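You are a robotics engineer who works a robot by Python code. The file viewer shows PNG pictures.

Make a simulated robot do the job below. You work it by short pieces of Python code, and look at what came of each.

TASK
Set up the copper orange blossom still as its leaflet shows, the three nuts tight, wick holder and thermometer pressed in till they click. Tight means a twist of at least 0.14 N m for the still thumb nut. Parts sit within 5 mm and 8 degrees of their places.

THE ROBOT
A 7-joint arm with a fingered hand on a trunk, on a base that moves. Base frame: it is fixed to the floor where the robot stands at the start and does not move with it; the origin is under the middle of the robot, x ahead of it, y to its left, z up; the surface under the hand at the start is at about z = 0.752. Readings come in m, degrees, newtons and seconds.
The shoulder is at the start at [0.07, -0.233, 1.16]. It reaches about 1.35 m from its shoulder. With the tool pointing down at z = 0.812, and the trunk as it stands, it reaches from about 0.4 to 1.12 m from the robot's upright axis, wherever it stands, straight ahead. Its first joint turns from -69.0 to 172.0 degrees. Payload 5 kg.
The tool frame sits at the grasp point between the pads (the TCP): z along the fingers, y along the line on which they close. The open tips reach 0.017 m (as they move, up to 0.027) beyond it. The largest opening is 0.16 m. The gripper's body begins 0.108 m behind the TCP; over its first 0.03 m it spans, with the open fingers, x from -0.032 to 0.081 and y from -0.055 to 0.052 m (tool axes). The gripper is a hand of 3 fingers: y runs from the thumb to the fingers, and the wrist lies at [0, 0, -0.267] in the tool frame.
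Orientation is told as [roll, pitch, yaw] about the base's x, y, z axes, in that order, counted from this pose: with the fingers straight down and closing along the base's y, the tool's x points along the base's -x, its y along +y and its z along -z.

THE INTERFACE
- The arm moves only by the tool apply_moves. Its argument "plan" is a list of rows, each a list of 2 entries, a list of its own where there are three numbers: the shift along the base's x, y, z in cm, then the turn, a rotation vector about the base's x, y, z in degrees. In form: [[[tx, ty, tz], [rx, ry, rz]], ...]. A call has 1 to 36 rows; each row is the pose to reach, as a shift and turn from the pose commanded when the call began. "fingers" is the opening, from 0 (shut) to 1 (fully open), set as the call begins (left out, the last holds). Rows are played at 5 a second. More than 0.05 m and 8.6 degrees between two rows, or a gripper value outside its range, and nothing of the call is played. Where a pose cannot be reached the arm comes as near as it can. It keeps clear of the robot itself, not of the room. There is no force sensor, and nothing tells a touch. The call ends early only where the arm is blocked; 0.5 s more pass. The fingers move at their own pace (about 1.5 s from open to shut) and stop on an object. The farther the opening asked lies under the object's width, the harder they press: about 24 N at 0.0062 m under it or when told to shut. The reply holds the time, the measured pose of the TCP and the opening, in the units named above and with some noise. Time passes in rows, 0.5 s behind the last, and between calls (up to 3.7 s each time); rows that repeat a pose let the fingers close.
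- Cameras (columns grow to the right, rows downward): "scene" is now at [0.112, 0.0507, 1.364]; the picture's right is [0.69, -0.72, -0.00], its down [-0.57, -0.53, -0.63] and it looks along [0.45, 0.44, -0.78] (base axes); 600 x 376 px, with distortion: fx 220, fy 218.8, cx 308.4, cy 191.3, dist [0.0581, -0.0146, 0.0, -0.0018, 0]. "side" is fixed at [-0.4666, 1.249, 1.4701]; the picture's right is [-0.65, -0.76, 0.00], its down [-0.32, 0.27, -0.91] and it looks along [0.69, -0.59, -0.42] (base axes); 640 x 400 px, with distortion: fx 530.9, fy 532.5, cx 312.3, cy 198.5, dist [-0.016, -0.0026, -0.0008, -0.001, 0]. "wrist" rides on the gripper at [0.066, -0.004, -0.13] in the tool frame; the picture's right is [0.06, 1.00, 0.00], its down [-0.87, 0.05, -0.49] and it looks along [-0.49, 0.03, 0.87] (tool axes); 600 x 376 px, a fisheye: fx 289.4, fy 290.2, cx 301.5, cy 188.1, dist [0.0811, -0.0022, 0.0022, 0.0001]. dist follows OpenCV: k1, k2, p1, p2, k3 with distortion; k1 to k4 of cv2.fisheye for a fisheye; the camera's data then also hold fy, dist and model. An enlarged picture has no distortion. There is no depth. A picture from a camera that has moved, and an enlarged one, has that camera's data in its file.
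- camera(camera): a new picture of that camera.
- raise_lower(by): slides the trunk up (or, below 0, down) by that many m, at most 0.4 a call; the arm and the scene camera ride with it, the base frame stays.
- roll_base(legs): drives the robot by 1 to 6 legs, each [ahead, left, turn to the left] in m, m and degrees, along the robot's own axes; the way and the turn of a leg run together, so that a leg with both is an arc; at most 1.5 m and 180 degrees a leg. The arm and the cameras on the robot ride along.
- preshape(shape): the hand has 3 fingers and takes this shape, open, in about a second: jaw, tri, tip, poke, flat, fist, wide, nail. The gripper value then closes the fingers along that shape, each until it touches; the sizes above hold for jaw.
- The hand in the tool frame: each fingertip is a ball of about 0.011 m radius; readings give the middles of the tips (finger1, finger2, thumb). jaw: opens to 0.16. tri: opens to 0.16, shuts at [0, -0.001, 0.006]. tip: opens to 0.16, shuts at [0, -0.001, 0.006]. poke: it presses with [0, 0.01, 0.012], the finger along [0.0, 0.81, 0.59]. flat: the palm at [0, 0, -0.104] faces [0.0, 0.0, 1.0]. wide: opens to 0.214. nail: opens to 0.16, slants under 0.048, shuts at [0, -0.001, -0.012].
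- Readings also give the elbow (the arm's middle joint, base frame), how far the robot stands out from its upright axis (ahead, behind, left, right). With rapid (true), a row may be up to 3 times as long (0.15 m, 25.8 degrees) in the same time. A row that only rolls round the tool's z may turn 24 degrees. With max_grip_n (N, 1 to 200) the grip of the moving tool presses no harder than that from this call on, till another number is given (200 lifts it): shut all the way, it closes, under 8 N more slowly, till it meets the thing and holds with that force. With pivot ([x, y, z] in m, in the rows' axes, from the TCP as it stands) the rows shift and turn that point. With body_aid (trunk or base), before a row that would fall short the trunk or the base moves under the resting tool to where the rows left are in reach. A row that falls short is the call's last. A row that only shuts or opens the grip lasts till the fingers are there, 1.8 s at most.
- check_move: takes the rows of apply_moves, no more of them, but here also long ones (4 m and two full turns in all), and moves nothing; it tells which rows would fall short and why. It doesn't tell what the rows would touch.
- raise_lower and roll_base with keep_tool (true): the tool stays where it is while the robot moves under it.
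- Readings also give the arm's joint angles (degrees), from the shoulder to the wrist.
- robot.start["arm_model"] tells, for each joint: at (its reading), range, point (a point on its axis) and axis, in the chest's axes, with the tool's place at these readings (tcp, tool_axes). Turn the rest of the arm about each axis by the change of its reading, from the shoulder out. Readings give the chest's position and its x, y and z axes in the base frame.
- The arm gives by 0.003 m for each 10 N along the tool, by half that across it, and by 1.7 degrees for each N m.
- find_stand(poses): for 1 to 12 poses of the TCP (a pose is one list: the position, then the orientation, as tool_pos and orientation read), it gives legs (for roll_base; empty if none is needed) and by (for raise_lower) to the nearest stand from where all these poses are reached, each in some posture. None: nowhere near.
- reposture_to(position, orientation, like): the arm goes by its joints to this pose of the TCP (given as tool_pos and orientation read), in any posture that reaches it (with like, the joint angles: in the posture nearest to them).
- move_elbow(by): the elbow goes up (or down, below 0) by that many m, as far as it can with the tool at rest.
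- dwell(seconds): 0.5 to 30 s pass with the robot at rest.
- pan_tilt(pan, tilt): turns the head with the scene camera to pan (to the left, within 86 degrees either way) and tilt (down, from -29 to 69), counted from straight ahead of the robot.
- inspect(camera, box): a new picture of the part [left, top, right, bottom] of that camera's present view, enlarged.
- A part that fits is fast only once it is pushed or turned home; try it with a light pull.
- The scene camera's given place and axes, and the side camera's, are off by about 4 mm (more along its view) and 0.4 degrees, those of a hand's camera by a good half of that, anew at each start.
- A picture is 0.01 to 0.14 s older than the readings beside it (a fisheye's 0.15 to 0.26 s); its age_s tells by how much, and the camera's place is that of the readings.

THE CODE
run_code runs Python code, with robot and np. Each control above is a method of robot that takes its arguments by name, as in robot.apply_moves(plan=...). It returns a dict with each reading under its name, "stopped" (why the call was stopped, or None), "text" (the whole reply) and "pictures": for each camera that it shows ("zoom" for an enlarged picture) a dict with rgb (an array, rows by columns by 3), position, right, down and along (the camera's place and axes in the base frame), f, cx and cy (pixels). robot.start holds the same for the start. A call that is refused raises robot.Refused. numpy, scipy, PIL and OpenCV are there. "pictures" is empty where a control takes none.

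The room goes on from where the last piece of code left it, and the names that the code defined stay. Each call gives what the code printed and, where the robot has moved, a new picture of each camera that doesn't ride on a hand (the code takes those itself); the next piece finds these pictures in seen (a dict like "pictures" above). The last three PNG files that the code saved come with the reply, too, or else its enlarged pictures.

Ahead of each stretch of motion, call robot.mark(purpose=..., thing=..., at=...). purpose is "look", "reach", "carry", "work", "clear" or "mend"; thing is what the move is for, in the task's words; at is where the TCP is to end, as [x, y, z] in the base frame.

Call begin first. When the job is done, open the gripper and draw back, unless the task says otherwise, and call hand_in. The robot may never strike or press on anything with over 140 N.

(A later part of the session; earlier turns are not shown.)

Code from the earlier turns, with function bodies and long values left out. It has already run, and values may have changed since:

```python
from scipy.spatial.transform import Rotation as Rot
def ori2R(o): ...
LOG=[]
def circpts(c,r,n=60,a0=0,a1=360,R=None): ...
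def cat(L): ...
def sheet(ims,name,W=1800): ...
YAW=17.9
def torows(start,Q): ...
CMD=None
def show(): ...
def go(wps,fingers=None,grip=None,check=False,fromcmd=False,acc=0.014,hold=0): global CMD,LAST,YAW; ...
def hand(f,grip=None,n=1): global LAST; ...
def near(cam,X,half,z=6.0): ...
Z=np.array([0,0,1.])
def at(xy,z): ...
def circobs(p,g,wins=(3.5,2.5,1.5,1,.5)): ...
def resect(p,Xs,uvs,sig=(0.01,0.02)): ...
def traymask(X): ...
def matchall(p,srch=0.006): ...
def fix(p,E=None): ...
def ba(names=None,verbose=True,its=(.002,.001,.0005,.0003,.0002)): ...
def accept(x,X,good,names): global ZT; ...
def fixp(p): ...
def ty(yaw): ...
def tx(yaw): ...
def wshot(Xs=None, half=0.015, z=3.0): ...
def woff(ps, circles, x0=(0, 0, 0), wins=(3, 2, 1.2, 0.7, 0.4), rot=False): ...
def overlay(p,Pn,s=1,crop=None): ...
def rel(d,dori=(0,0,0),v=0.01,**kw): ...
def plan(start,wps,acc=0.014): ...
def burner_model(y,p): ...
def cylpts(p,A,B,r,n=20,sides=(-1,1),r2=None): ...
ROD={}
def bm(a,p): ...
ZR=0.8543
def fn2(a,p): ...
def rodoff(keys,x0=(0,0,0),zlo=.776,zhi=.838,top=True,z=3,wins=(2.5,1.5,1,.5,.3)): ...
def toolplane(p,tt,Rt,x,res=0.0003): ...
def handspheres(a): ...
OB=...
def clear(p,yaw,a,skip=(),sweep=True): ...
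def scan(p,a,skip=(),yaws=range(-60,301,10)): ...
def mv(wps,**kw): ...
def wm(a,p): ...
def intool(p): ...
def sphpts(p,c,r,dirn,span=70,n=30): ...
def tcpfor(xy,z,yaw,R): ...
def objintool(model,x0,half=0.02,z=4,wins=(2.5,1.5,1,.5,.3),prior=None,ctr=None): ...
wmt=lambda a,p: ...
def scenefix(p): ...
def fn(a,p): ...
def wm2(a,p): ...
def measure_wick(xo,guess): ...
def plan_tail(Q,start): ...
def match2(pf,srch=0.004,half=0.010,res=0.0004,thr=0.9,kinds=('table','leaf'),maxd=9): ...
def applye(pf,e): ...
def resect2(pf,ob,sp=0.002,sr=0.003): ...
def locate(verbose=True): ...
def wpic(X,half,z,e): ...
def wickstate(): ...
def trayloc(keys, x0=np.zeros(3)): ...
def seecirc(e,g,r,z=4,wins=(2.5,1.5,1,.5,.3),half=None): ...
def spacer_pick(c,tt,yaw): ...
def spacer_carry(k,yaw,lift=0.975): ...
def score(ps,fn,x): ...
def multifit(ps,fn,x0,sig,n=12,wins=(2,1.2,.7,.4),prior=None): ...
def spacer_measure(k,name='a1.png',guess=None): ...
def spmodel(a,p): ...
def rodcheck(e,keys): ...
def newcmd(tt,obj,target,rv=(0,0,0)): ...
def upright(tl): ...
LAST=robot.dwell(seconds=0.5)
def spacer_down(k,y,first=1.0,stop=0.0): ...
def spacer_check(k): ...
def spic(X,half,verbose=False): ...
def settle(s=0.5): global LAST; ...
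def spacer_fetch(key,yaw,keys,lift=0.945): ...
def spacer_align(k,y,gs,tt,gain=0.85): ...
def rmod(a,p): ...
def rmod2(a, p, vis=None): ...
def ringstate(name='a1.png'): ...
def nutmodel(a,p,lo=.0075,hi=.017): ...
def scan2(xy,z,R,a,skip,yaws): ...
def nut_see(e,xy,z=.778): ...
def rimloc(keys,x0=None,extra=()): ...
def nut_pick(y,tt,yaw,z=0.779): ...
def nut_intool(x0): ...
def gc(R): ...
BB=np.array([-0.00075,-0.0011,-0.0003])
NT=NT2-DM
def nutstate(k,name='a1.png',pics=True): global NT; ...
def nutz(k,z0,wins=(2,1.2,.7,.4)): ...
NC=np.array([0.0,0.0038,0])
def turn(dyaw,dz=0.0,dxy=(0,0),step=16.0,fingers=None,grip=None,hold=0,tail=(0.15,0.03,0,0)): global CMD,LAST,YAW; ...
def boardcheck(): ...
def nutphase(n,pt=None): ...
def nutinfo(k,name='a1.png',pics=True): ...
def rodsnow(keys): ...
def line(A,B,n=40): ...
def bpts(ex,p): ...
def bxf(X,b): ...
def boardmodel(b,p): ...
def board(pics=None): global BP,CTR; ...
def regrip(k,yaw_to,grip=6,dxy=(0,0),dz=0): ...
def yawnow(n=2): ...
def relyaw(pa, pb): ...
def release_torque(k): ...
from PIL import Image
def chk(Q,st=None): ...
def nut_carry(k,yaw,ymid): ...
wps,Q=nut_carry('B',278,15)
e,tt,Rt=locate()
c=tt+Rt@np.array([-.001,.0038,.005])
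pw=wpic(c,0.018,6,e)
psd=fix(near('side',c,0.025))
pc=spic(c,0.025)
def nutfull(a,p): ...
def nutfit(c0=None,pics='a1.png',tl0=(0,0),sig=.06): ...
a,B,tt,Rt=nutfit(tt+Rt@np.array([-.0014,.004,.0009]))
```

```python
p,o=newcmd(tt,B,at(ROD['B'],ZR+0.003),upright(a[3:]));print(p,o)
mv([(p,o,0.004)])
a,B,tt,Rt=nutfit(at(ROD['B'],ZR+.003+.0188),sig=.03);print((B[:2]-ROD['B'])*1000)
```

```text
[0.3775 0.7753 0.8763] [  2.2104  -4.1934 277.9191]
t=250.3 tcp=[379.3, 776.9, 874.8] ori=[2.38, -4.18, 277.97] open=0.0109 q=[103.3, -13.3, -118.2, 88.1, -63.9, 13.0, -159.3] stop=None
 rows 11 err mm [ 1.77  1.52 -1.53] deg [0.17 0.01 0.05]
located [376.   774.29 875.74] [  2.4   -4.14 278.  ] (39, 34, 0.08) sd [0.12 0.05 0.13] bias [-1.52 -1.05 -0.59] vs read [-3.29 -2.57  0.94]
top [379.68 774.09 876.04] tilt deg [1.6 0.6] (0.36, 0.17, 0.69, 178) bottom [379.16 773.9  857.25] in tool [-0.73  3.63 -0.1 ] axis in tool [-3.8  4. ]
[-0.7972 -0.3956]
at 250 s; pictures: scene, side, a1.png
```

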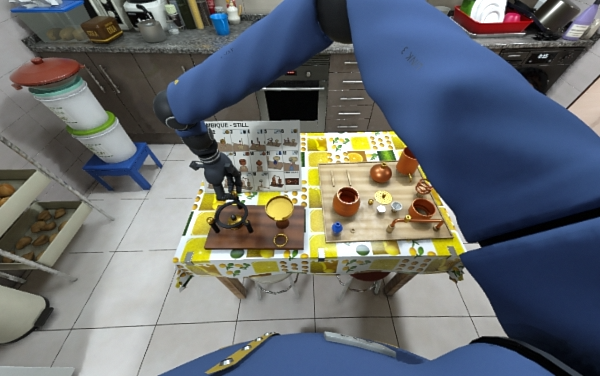

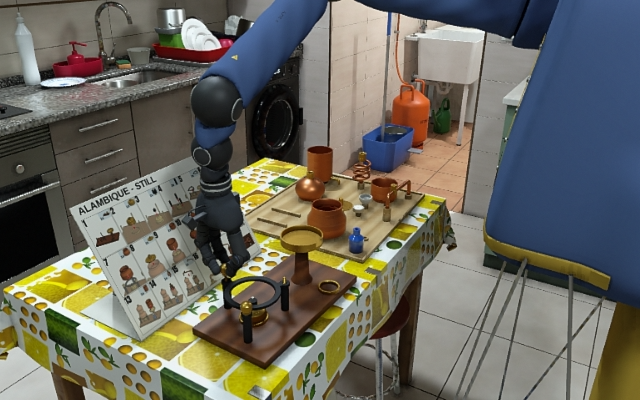

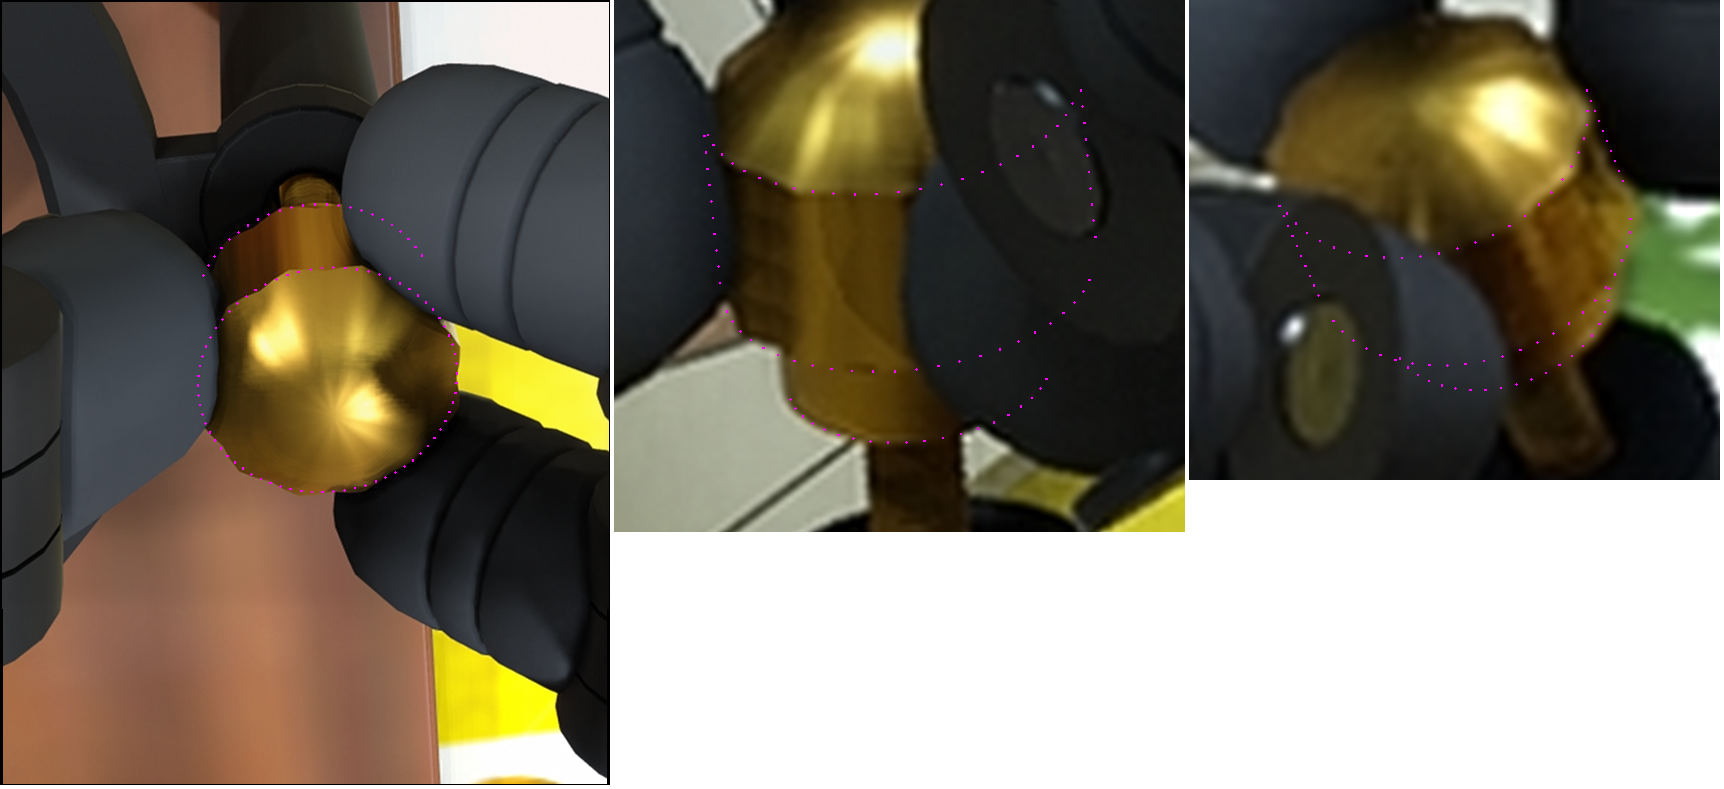

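```python
p=CMD[0]+np.array([.0005,.0003,0]);o=CMD[1]
mv([(p-0.002*Z,o,0.002,0.0005),(p-0.0137*Z,o,0.003)],grip=8)
a,B,tt,Rt=nutfit(at(ROD['B'],.8437+.0188),sig=.02);print((B[:2]-ROD['B'])*1000);print(LAST['fingertips'])
```

```text
t=252.2 tcp=[378.3, 777.3, 862.5] ori=[2.25, -4.01, 277.98] open=0.0104 q=[102.3, -13.6, -118.9, 87.6, -63.4, 12.4, -159.5] stop=None
 rows 9 err mm [ 0.24  1.65 -0.17] deg [0.04 0.19 0.06]
located [376.75 774.67 863.06] [  2.3  -4.1 278. ] (40, 33, 0.09) sd [0.09 0.06 0.13] bias [-1.26 -0.97  0.43] vs read [-1.5  -2.62  0.61]
top [379.87 774.4  863.05] tilt deg [ 1.  -0.6] (0.36, 0.199, 0.59, 188) bottom [379.56 774.6  844.26] in tool [-0.7   3.06  0.18] axis in tool [-4.8  3.1]
[-0.3981  0.3036]
[[0.0144, 0.0143, 0.0055], [-0.0149, 0.015, 0.0055], [0.0, -0.0175, 0.0047]]
at 252 s; pictures: scene, side, a1.png
```

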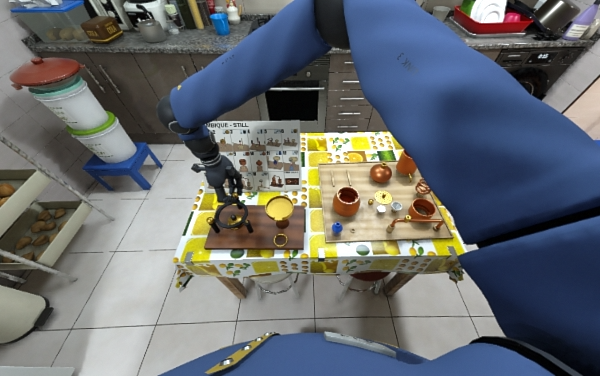

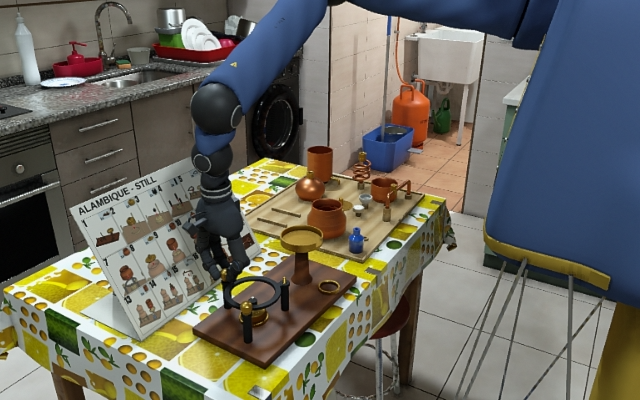

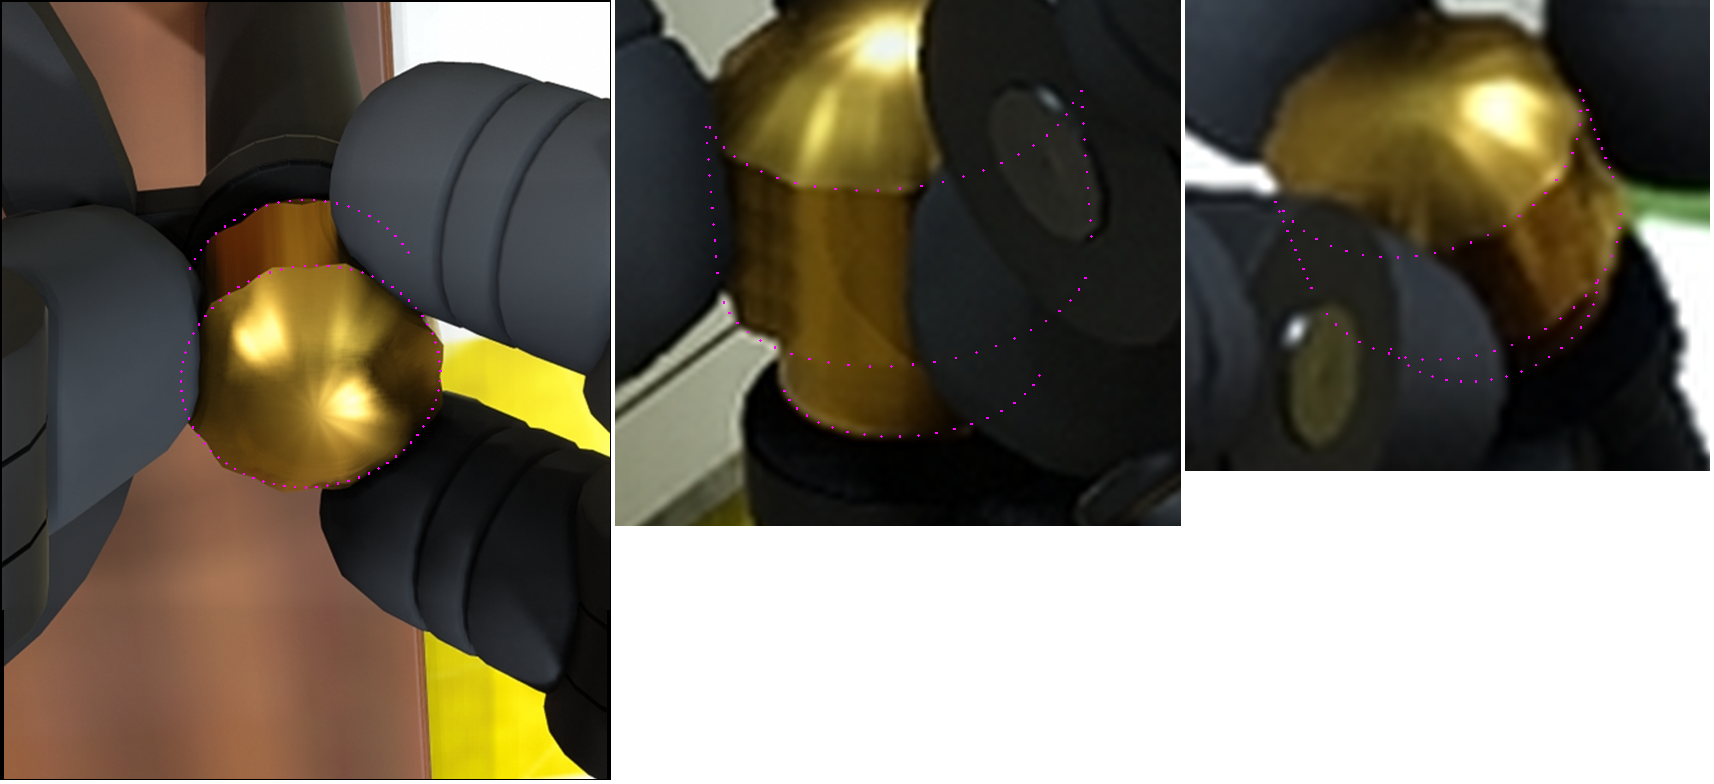

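```python
def turn(dyaw,dz=0.0,dxy=(0,0),step=16.0,fingers=None,grip=None,hold=0,tail=(0.15,0.03,0,0),rp=None,nc0=None,nc1=None,check=False):
    global LAST,CMD,YAW
    nc0=NC if nc0 is None else np.array(nc0);nc1=nc0 if nc1 is None else np.array(nc1)
    st=CMD;y0=st[1][2];P=st[0]+ori2R(st[1])@nc0;rp0=st[1][:2];rp=rp0 if rp is None else np.array(rp,float)
    n=int(np.ceil(abs(dyaw)/step))+2;w=np.ones(n);w[0]=w[-1]=0.3
    if n>4: w[1]=w[-2]=0.72
    s=np.cumsum(w)/w.sum();s=np.r_[np.zeros(hold),s[:-1],1-(1-s[-2])*np.array(tail)]
    Q=[]
    for a in s:
        o=np.r_[rp0+(rp-rp0)*a,y0+dyaw*a];Q.append(np.r_[P+np.r_[dxy,dz]*a-ori2R(o)@(nc0+(nc1-nc0)*a),o])
    Q=np.array(Q);kw={}
    if check: chk(Q);return Q
    if fingers is not None: kw['fingers']=float(fingers)
    if grip is not None: kw['max_grip_n']=float(grip)
    if np.abs(np.diff(np.r_[y0,Q[:,5]])).max()>8.4: kw['rapid']=True
    LAST=robot.apply_moves(plan=torows(st,Q),**kw);LOG.append({k:v for k,v in LAST.items() if k!='pictures'})
    CMD=(Q[-1,:3].copy(),Q[-1,3:].copy());YAW=CMD[1][2];t,o=show();print(' rows',len(Q),'err mm',((t-CMD[0])*1000).round(2),'deg',(o-CMD[1]).round(2))
nc_=np.array([-.0005,.0034,0])
Q=turn(-326,dz=-0.0008,nc0=nc_,check=True)
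ph0=nutphase(Rt.T@(a[:3]-tt));print(ph0)
robot.mark(purpose='work',thing='still thumb nut',at=[float(v) for v in Q[-1,:3]])
turn(-326,dz=-0.0008,nc0=nc_,grip=7)
a,B,tt,Rt=nutfit(at(ROD['B'],.8432+.0188),sig=.02);print((B[:2]-ROD['B'])*1000);print(LAST['fingertips']);print(nutphase(Rt.T@(a[:3]-tt)));board()
```

```text
26 every row is in reach
(np.float64(9.320429511449108), np.float64(0.23038772174049776), 94)
t=257.5 tcp=[378.6, 775.6, 861.2] ori=[2.2, -4.02, -48.17] open=0.0103 q=[95.9, -9.8, -111.0, 88.4, -71.4, 3.0, 164.0] stop=None
 rows 26 err mm [ 0.01  1.89 -0.67] deg [-0.01  0.17 -0.09]
located [377.92 772.8  861.04] [  2.25  -4.   -48.07] (55, 52, 0.06) sd [0.06 0.06 0.1 ] bias [-0.67 -0.92 -0.79] vs read [-0.68 -2.81 -0.12]
top [380.43 774.24 861.75] tilt deg [0.8 0. ] (0.34, 0.152, 0.7, 165) bottom [380.15 774.23 842.95] in tool [-0.65  2.86 -0.56] axis in tool [-4.5  2.9]
[ 0.1903 -0.0722]
[[0.0144, 0.0143, 0.0055], [-0.0146, 0.0143, 0.0068], [0.0001, -0.0181, 0.0054]]
(np.float64(1.8638353072286602), np.float64(0.23309484466231656), 106)
board shift [1.79 0.76] turn -0.462 (0.089, 0.92, 424)
at 258 s; pictures: scene, side, a1.png
```

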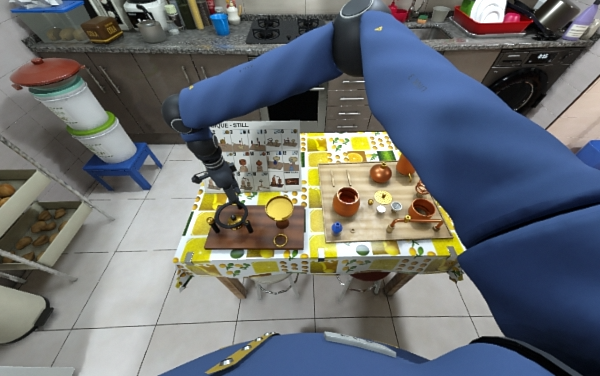

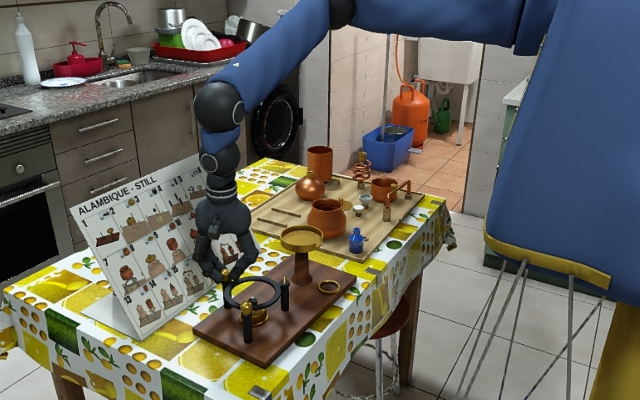

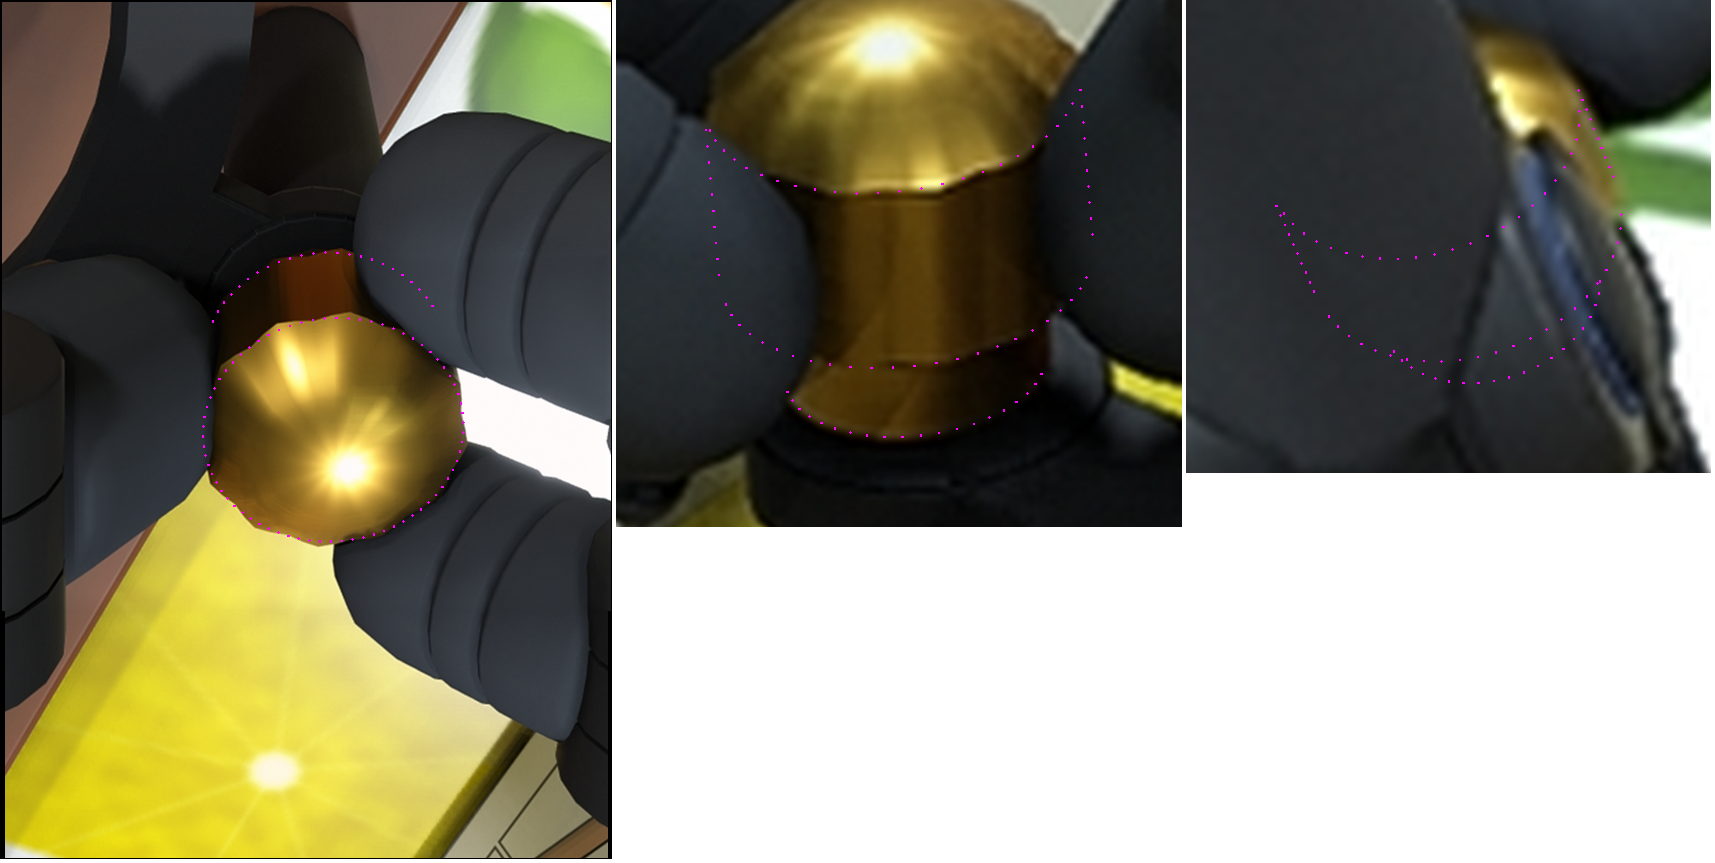

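```python
def regrip2(k,yaw_to,ztcp,bias,grip=7,nc0=None):
    nc0=NC if nc0 is None else nc0
    P=CMD[0]+ori2R(CMD[1])@nc0;T=at(ROD[k],ztcp)-bias;d=T-P;print('shift',(d*1000).round(2))
    turn(yaw_to-CMD[1][2],dz=d[2],dxy=d[:2],step=22,fingers=0.19,hold=2,tail=(0.1,0),rp=(0,0),nc0=nc0,nc1=NC)
    hand(0,grip=grip)
bB=np.array([-.00095,-.00095,-.0004])
regrip2('B',279,.8625,bB,nc0=nc_)
c,zb,hx,tt=nutinfo('B',pics=False)
turn(-328,dz=-0.0009,grip=7)
c,zb,hx,tt=nutinfo('B');nutz('B',.842);board()
```

```text
shift [-0.43 -0.46  0.91]
t=262.8 tcp=[378.6, 775.2, 860.5] ori=[-0.04, 0.12, 278.85] open=0.0303 q=[115.5, -19.8, -136.3, 92.6, -33.8, 21.4, -147.6] stop=None
 rows 20 err mm [ 1.34  0.6  -2.44] deg [-0.04  0.12 -0.15]
t=264.3 tcp=[378.3, 775.1, 860.1] ori=[-0.05, 0.1, 278.8] open=0.0116 q=[115.5, -19.8, -136.4, 92.6, -33.8, 21.4, -147.6] stop=None
 tips [[14.7, 15.6, 5.6], [-14.9, 15.9, 5.6], [0.4, -17.5, 4.7]]
located [376.26 773.74 861.55] [ -0.01   0.09 278.84] (44, 38, 0.08) sd [0.09 0.05 0.12] bias [-1.   -0.83 -1.35] vs read [-2.06 -1.37  1.48]
nut in tool [-0.7  3.9] (0.62, 0.134, 0.71, 69)
nut xy err [ 0.16 -0.57] bottom z 841.82 [[0.0147, 0.0156, 0.0056], [-0.0149, 0.0159, 0.0056], [0.0004, -0.0175, 0.0047]]
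phase in hand 29.4 (amp 0.27, 108); in world 9.5; yaw lag -0.16
hand axis err [-0.04  0.11]
t=269.6 tcp=[378.0, 774.8, 860.6] ori=[0.07, 0.11, -48.96] open=0.0104 q=[92.0, -6.5, -106.3, 87.7, -73.4, 2.3, 161.2] stop=None
 rows 26 err mm [-0.19  2.11 -1.42] deg [0.07 0.11 0.04]
located [376.95 771.64 861.19] [  0.15   0.08 -48.93] (36, 30, 0.09) sd [0.13 0.1  0.13] bias [-1.2  -1.03 -0.81] vs read [-1.01 -3.14  0.6 ]
nut in tool [-0.65  4.22] (0.58, 0.178, 0.74, 65)
nut xy err [ 0.49 -0.29] bottom z 841.46 [[0.0154, 0.0148, 0.0063], [-0.0149, 0.0159, 0.0056], [0.0004, -0.0175, 0.0047]]
phase in hand 23.4 (amp 0.26, 108); in world 17.7; yaw lag 0.07
hand axis err [-0.25 -0.07]
collar bottom z by side [842.02] (0.65, 0.069, 0.97, 29)
board shift [1.6 1. ] turn -0.456 (0.1, 0.91, 418)
at 270 s; pictures: scene, side, a1.png
```

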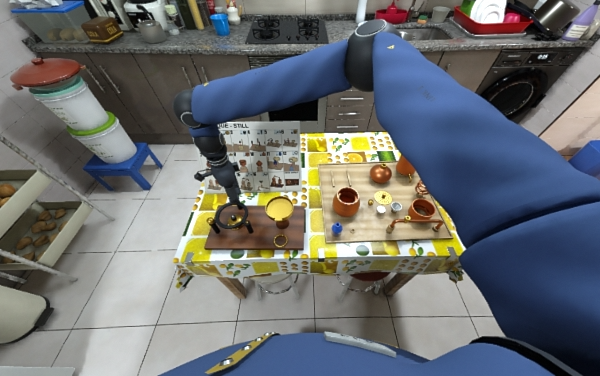

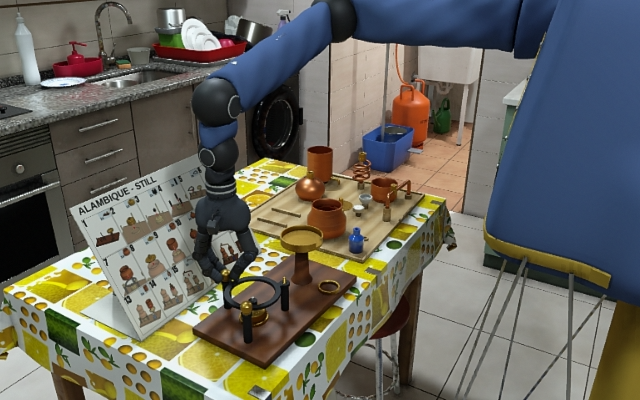

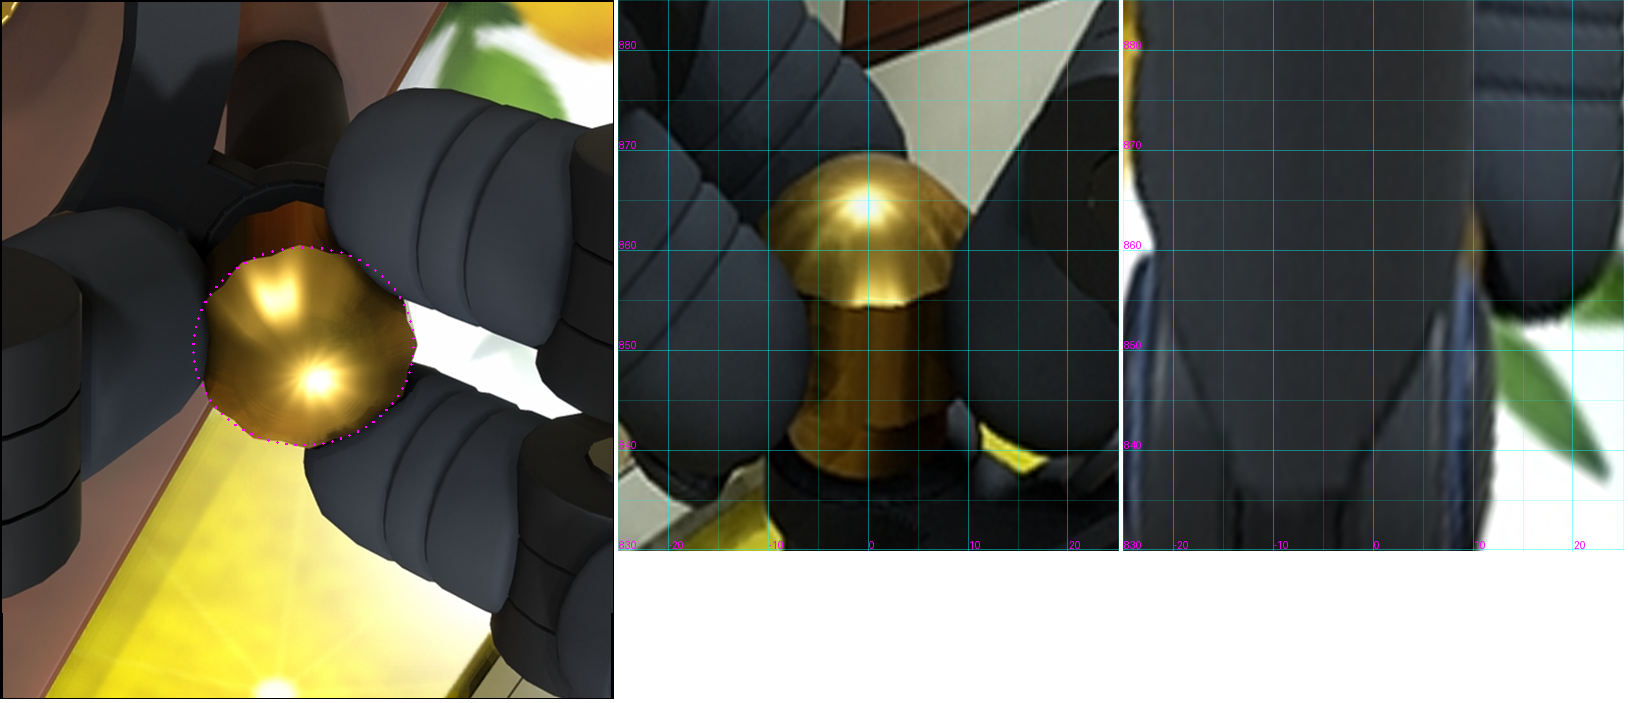

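```python
bB=np.array([-.0011,-.00093,-.0009])
regrip2('B',279,.8614,bB)
c,zb,hx,tt=nutinfo('B',pics=False)
turn(-328,dz=-0.0009,grip=7)
c,zb,hx,tt=nutinfo('B');nutz('B',.8411);board()
```

```text
shift [-0.04  0.23  0.3 ]
t=274.9 tcp=[378.8, 775.7, 860.2] ori=[0.06, 0.26, 278.97] open=0.0294 q=[115.7, -19.8, -136.4, 92.8, -33.6, 21.3, -147.6] stop=None
 rows 20 err mm [ 1.59  0.94 -2.09] deg [ 0.06  0.26 -0.03]
t=276.2 tcp=[378.8, 775.5, 860.0] ori=[0.05, 0.23, 278.9] open=0.0108 q=[115.7, -19.8, -136.4, 92.8, -33.6, 21.3, -147.5] stop=None
 tips [[15.1, 15.6, 6.4], [-14.8, 16.3, 7.2], [0.1, -17.5, 5.0]]
located [376.54 774.03 861.93] [  0.17   0.2  278.95] (40, 34, 0.09) sd [0.09 0.06 0.13] bias [-0.68 -0.77 -0.37] vs read [-2.27 -1.51  1.88]
nut in tool [-0.34  3.52] (0.64, 0.143, 0.75, 71)
nut xy err [ 0.2  -0.22] bottom z 842.2 [[0.0151, 0.0156, 0.0064], [-0.0148, 0.0163, 0.0072], [0.0001, -0.0175, 0.005]]
phase in hand 21.3 (amp 0.26, 107); in world 17.6; yaw lag -0.05
hand axis err [0.42 0.16]
t=281.5 tcp=[379.1, 774.3, 860.9] ori=[0.11, 0.4, -48.75] open=0.0092 q=[92.0, -6.4, -106.5, 87.7, -73.0, 2.5, 161.0] stop=None
 rows 26 err mm [ 0.95  1.42 -0.54] deg [0.11 0.4  0.25]
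located [377.41 771.69 860.9 ] [  0.03   0.42 -48.83] (38, 31, 0.05) sd [0.12 0.09 0.11] bias [-0.69 -1.21 -0.5 ] vs read [-1.64 -2.63  0.05]
nut in tool [-0.09  3.79] (0.56, 0.169, 0.71, 65)
nut xy err [ 0.44 -0.34] bottom z 841.17 [[0.0151, 0.0156, 0.0064], [-0.0151, 0.0149, 0.0071], [0.0001, -0.0175, 0.005]]
phase in hand 13.9 (amp 0.26, 108); in world 27.3; yaw lag 0.17
hand axis err [ 0.4  -0.27]
collar bottom z by side [841.42] (0.67, 0.033, 0.96, 26)
board shift [1.67 0.83] turn -0.452 (0.084, 0.92, 421)
at 282 s; pictures: scene, side, a1.png
```

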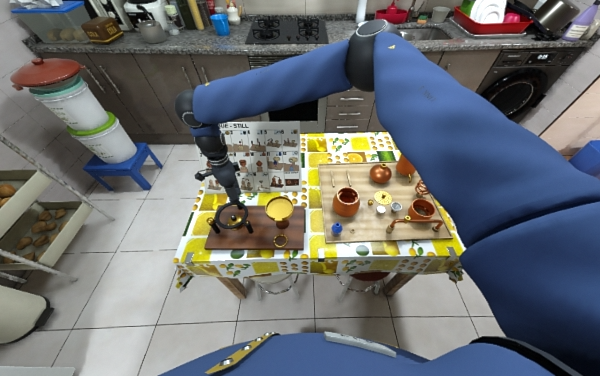

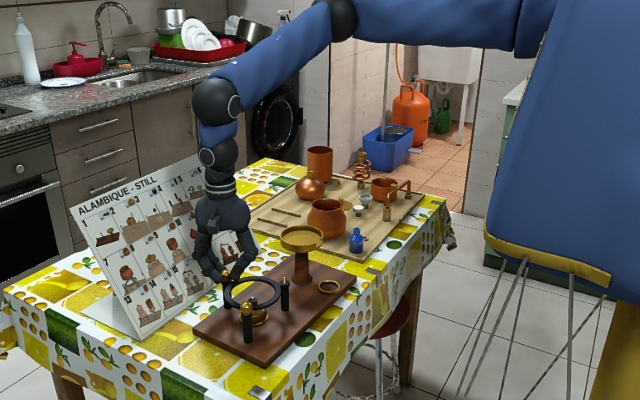

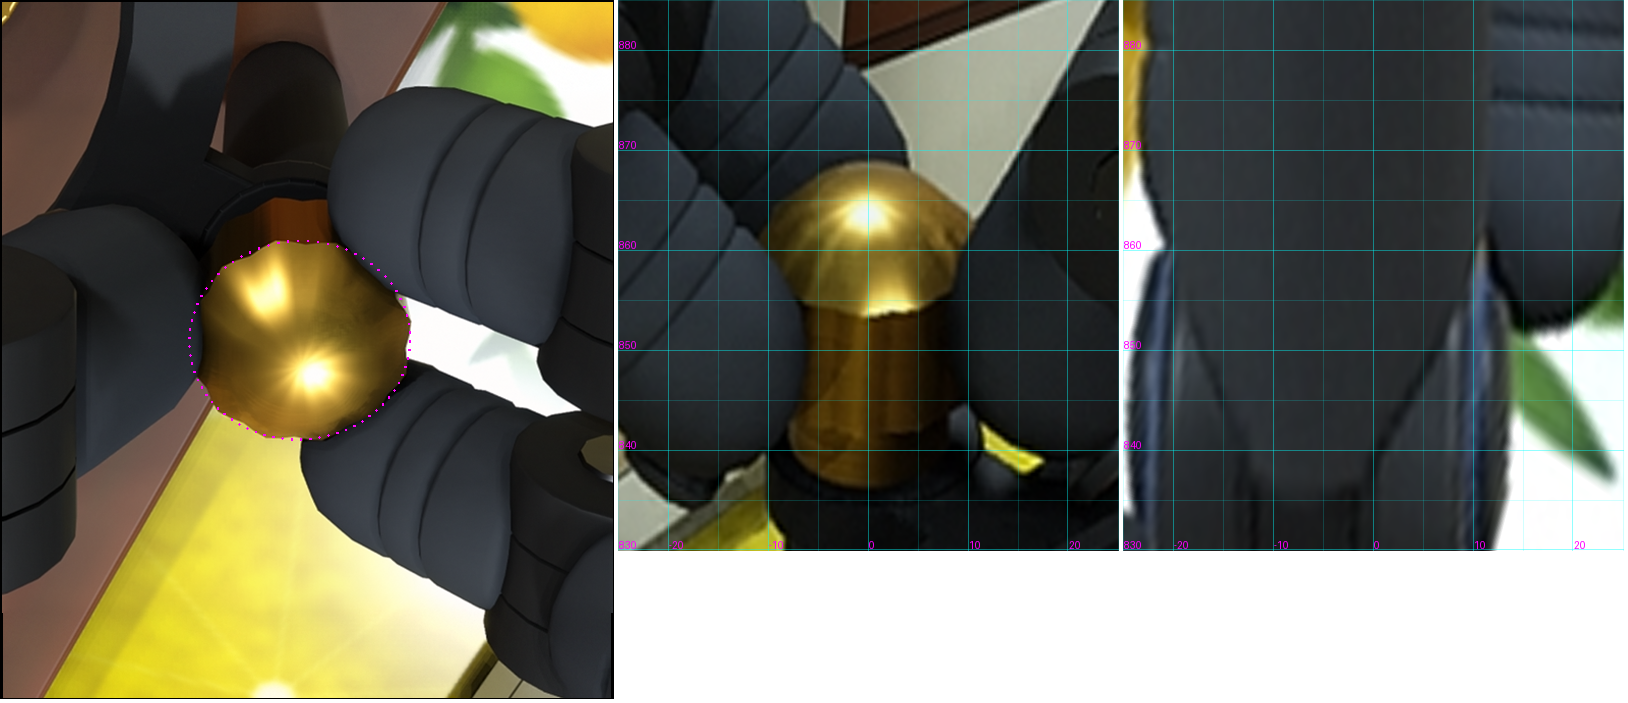

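```python
bB=np.array([-.0008,-.001,-.0005])
regrip2('B',215,.8607,bB,grip=10)
c,zb,hx,tt=nutinfo('B',pics=False)
turn(-150,dz=-0.0004,grip=12)
c,zb,hx,tt=nutinfo('B');nutz('B',.841)
```

```text
shift [-0.23 -0.09 -0.2 ]
t=286.2 tcp=[380.0, 778.3, 860.1] ori=[0.04, 0.2, 214.85] open=0.0288 q=[115.2, -20.0, -136.1, 92.1, -34.3, 21.5, -83.8] stop=None
 rows 17 err mm [ 1.45 -0.16 -1.12] deg [ 0.04  0.2  -0.15]
t=288.1 tcp=[379.2, 779.3, 859.2] ori=[-0.09, 0.06, 214.84] open=0.0115 q=[115.2, -19.9, -136.1, 92.1, -34.3, 21.4, -83.7] stop=None
 tips [[15.1, 16.9, 5.8], [-14.6, 17.1, 6.3], [0.2, -16.1, 5.5]]
located [376.6  777.95 859.88] [  0.01   0.11 214.78] (46, 40, 0.1) sd [0.08 0.05 0.07] bias [-1.96 -0.47 -1.32] vs read [-2.6  -1.36  0.66]
nut in tool [-0.17  4.98] (0.54, 0.159, 0.84, 64)
nut xy err [-0.64 -0.54] bottom z 840.15 [[0.0151, 0.0169, 0.0058], [-0.0146, 0.0171, 0.0063], [0.0002, -0.0161, 0.0055]]
phase in hand 7.6 (amp 0.27, 102); in world 27.2; yaw lag -0.22
hand axis err [-1.17  0.53]
t=291.2 tcp=[384.9, 773.9, 859.8] ori=[0.22, -0.02, 64.79] open=0.0089 q=[94.3, -7.1, -109.4, 87.5, -70.2, 5.0, 47.9] stop=None
 rows 15 err mm [ 0.76  0.19 -0.96] deg [ 0.22 -0.02 -0.21]
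located [384.69 772.39 860.1 ] [ 0.18  0.03 64.82] (45, 39, 0.07) sd [0.06 0.07 0.08] bias [ 0.51 -1.31 -0.7 ] vs read [-0.25 -1.5   0.26]
nut in tool [-0.41  5.  ] (0.39, 0.182, 0.7, 57)
nut xy err [0.4  0.59] bottom z 840.38 [[0.0154, 0.0162, 0.0062], [-0.0156, 0.0162, 0.006], [-0.0001, -0.0147, 0.0053]]
phase in hand 1.2 (amp 0.26, 101); in world 3.6; yaw lag -0.18
hand axis err [ 1.31 -0.3 ]
collar bottom z by side [841.11] (0.54, 0.052, 0.95, 20)
at 291 s; pictures: scene, side, a1.png
```

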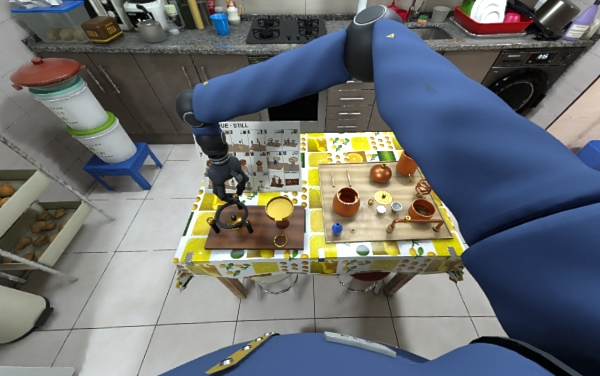

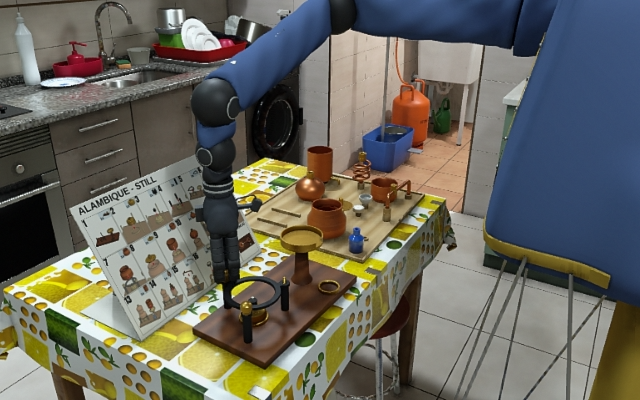

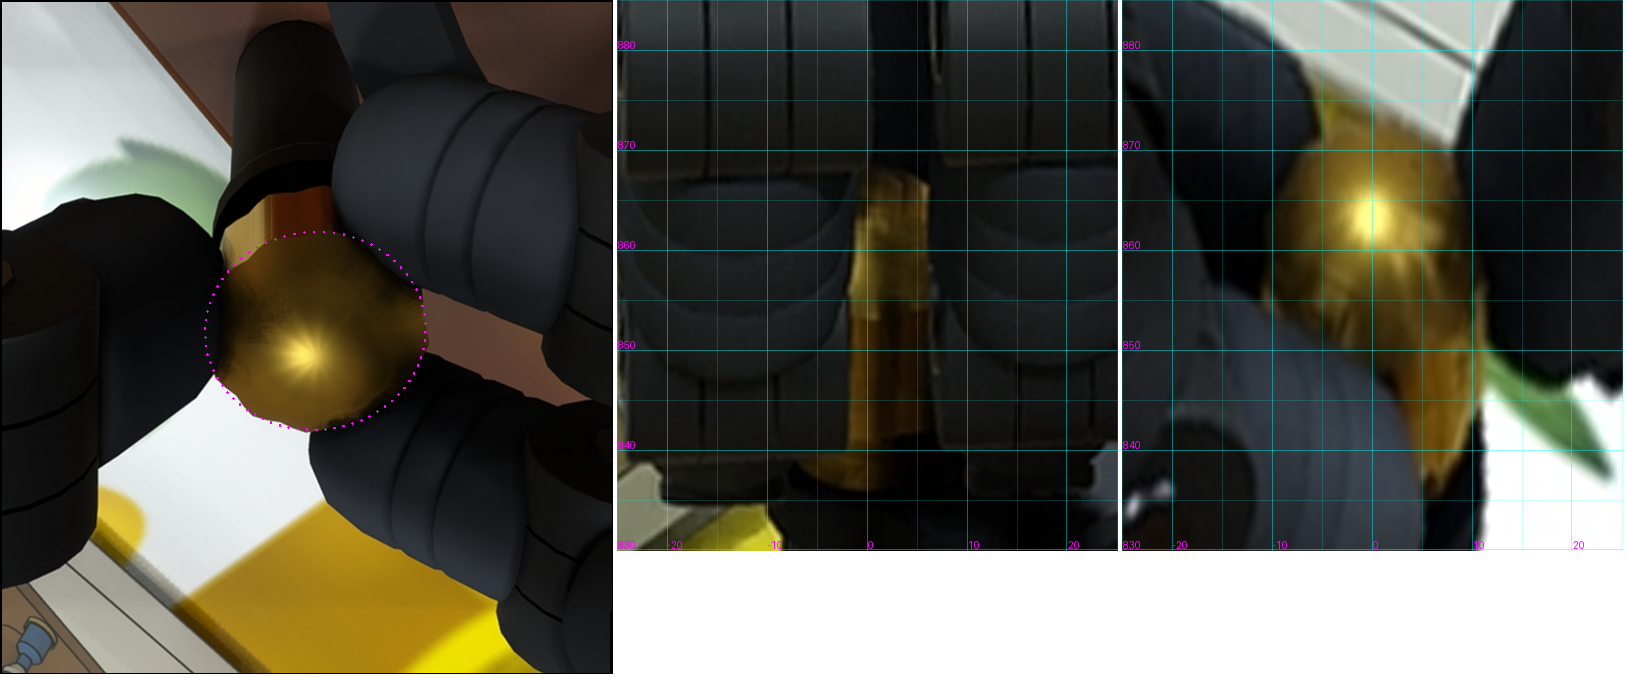

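```python
nc_=np.array([-.0002,.0046,0])
turn(-50,dz=-0.0001,step=7,grip=200,fingers=0,hold=2,nc0=nc_)
c,zb,hx,tt=nutinfo('B');print(yawnow()[:4]);board()
```

```text
t=294.3 tcp=[382.2, 773.1, 857.4] ori=[-0.05, 0.35, 15.17] open=0.0088 q=[94.3, -6.9, -109.2, 88.0, -70.5, 5.0, 97.8] stop=None
 rows 15 err mm [ 1.08  1.73 -3.3 ] deg [-0.05  0.35  0.17]
located [382.12 769.19 859.25] [ 0.06  0.39 15.28] (20, 18, 0.1) sd [0.22 0.1  0.13] bias [ 1.03 -2.13 -1.45] vs read [-0.05 -3.86  1.85]
nut in tool [-0.5  5.5] (0.44, 0.169, 0.78, 54)
nut xy err [1.22 0.32] bottom z 839.53 [[0.0153, 0.0152, 0.0059], [-0.0147, 0.0149, 0.0061], [-0.0003, -0.0136, 0.0035]]
phase in hand 28.4 (amp 0.27, 104); in world 16.9; yaw lag 0.28
hand axis err [ 1.18 -1.44]
(np.float64(0.23368239975386018), (18, 17, 0.1), np.float64(0.16709278850587772), 97.8)
board shift [1.84 0.9 ] turn -0.494 (0.101, 0.9, 423)
at 294 s; pictures: scene, side, a1.png
```

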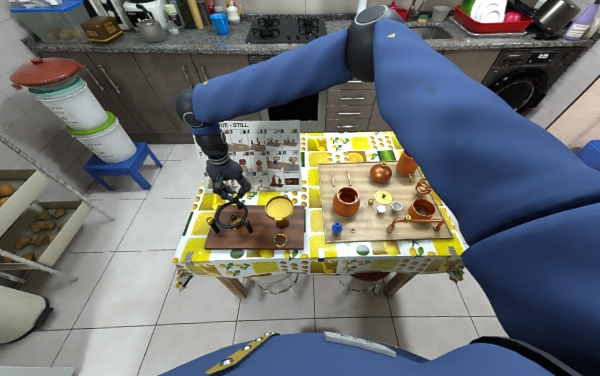

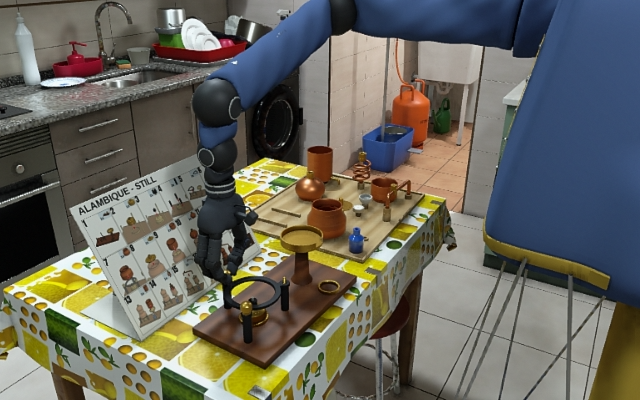

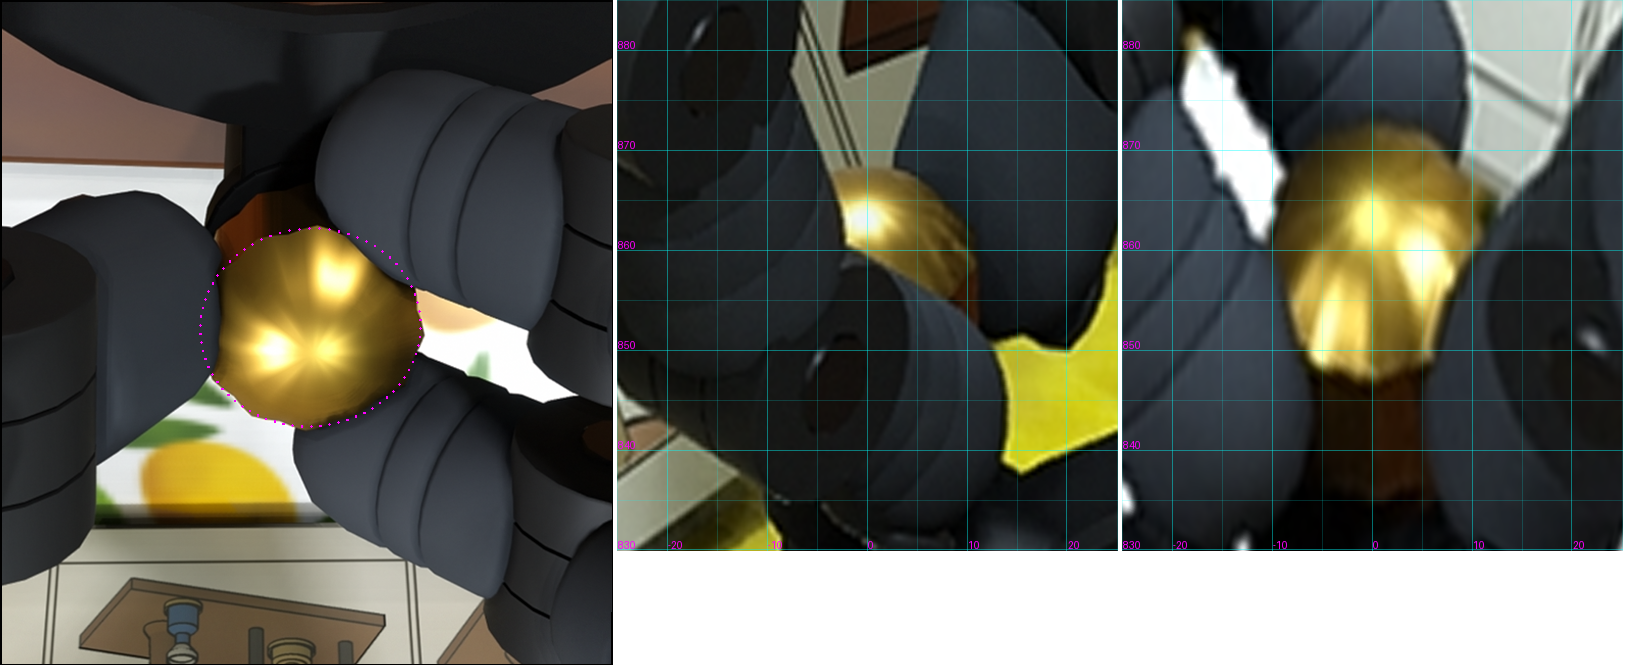

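```python
turn(-24,dxy=(-.0006,.0006),step=5,nc0=np.array([-.0002,.005,0]))
c,zb,hx,tt=nutinfo('B');print(yawnow()[:4]);board()
```

```text
t=296.4 tcp=[378.9, 772.8, 859.4] ori=[-0.1, 0.19, -9.01] open=0.0088 q=[94.0, -7.0, -109.0, 88.2, -70.7, 4.6, 122.2] stop=None
 rows 10 err mm [ 0.46  0.91 -1.32] deg [-0.1   0.19 -0.01]
located [378.66 769.31 859.49] [-0.12  0.29 -9.  ] (21, 21, 0.08) sd [0.13 0.09 0.12] bias [ 0.25 -2.59 -1.21] vs read [-0.22 -3.5   0.12]
nut in tool [-1.45  5.35] (0.42, 0.17, 0.71, 52)
nut xy err [0.81 0.05] bottom z 839.74 [[0.0153, 0.0135, 0.0052], [-0.0154, 0.0156, 0.006], [-0.0001, -0.0138, 0.0047]]
phase in hand 18.9 (amp 0.27, 99); in world 2.1; yaw lag 0.00
hand axis err [-0.87 -1.25]
(np.float64(-0.0006559268656758377), (19, 19, 0.09), np.float64(-0.014370995209521453), 122.2)
board shift [1.86 0.83] turn -0.489 (0.092, 0.91, 424)
at 296 s; pictures: scene, side, a1.png
```

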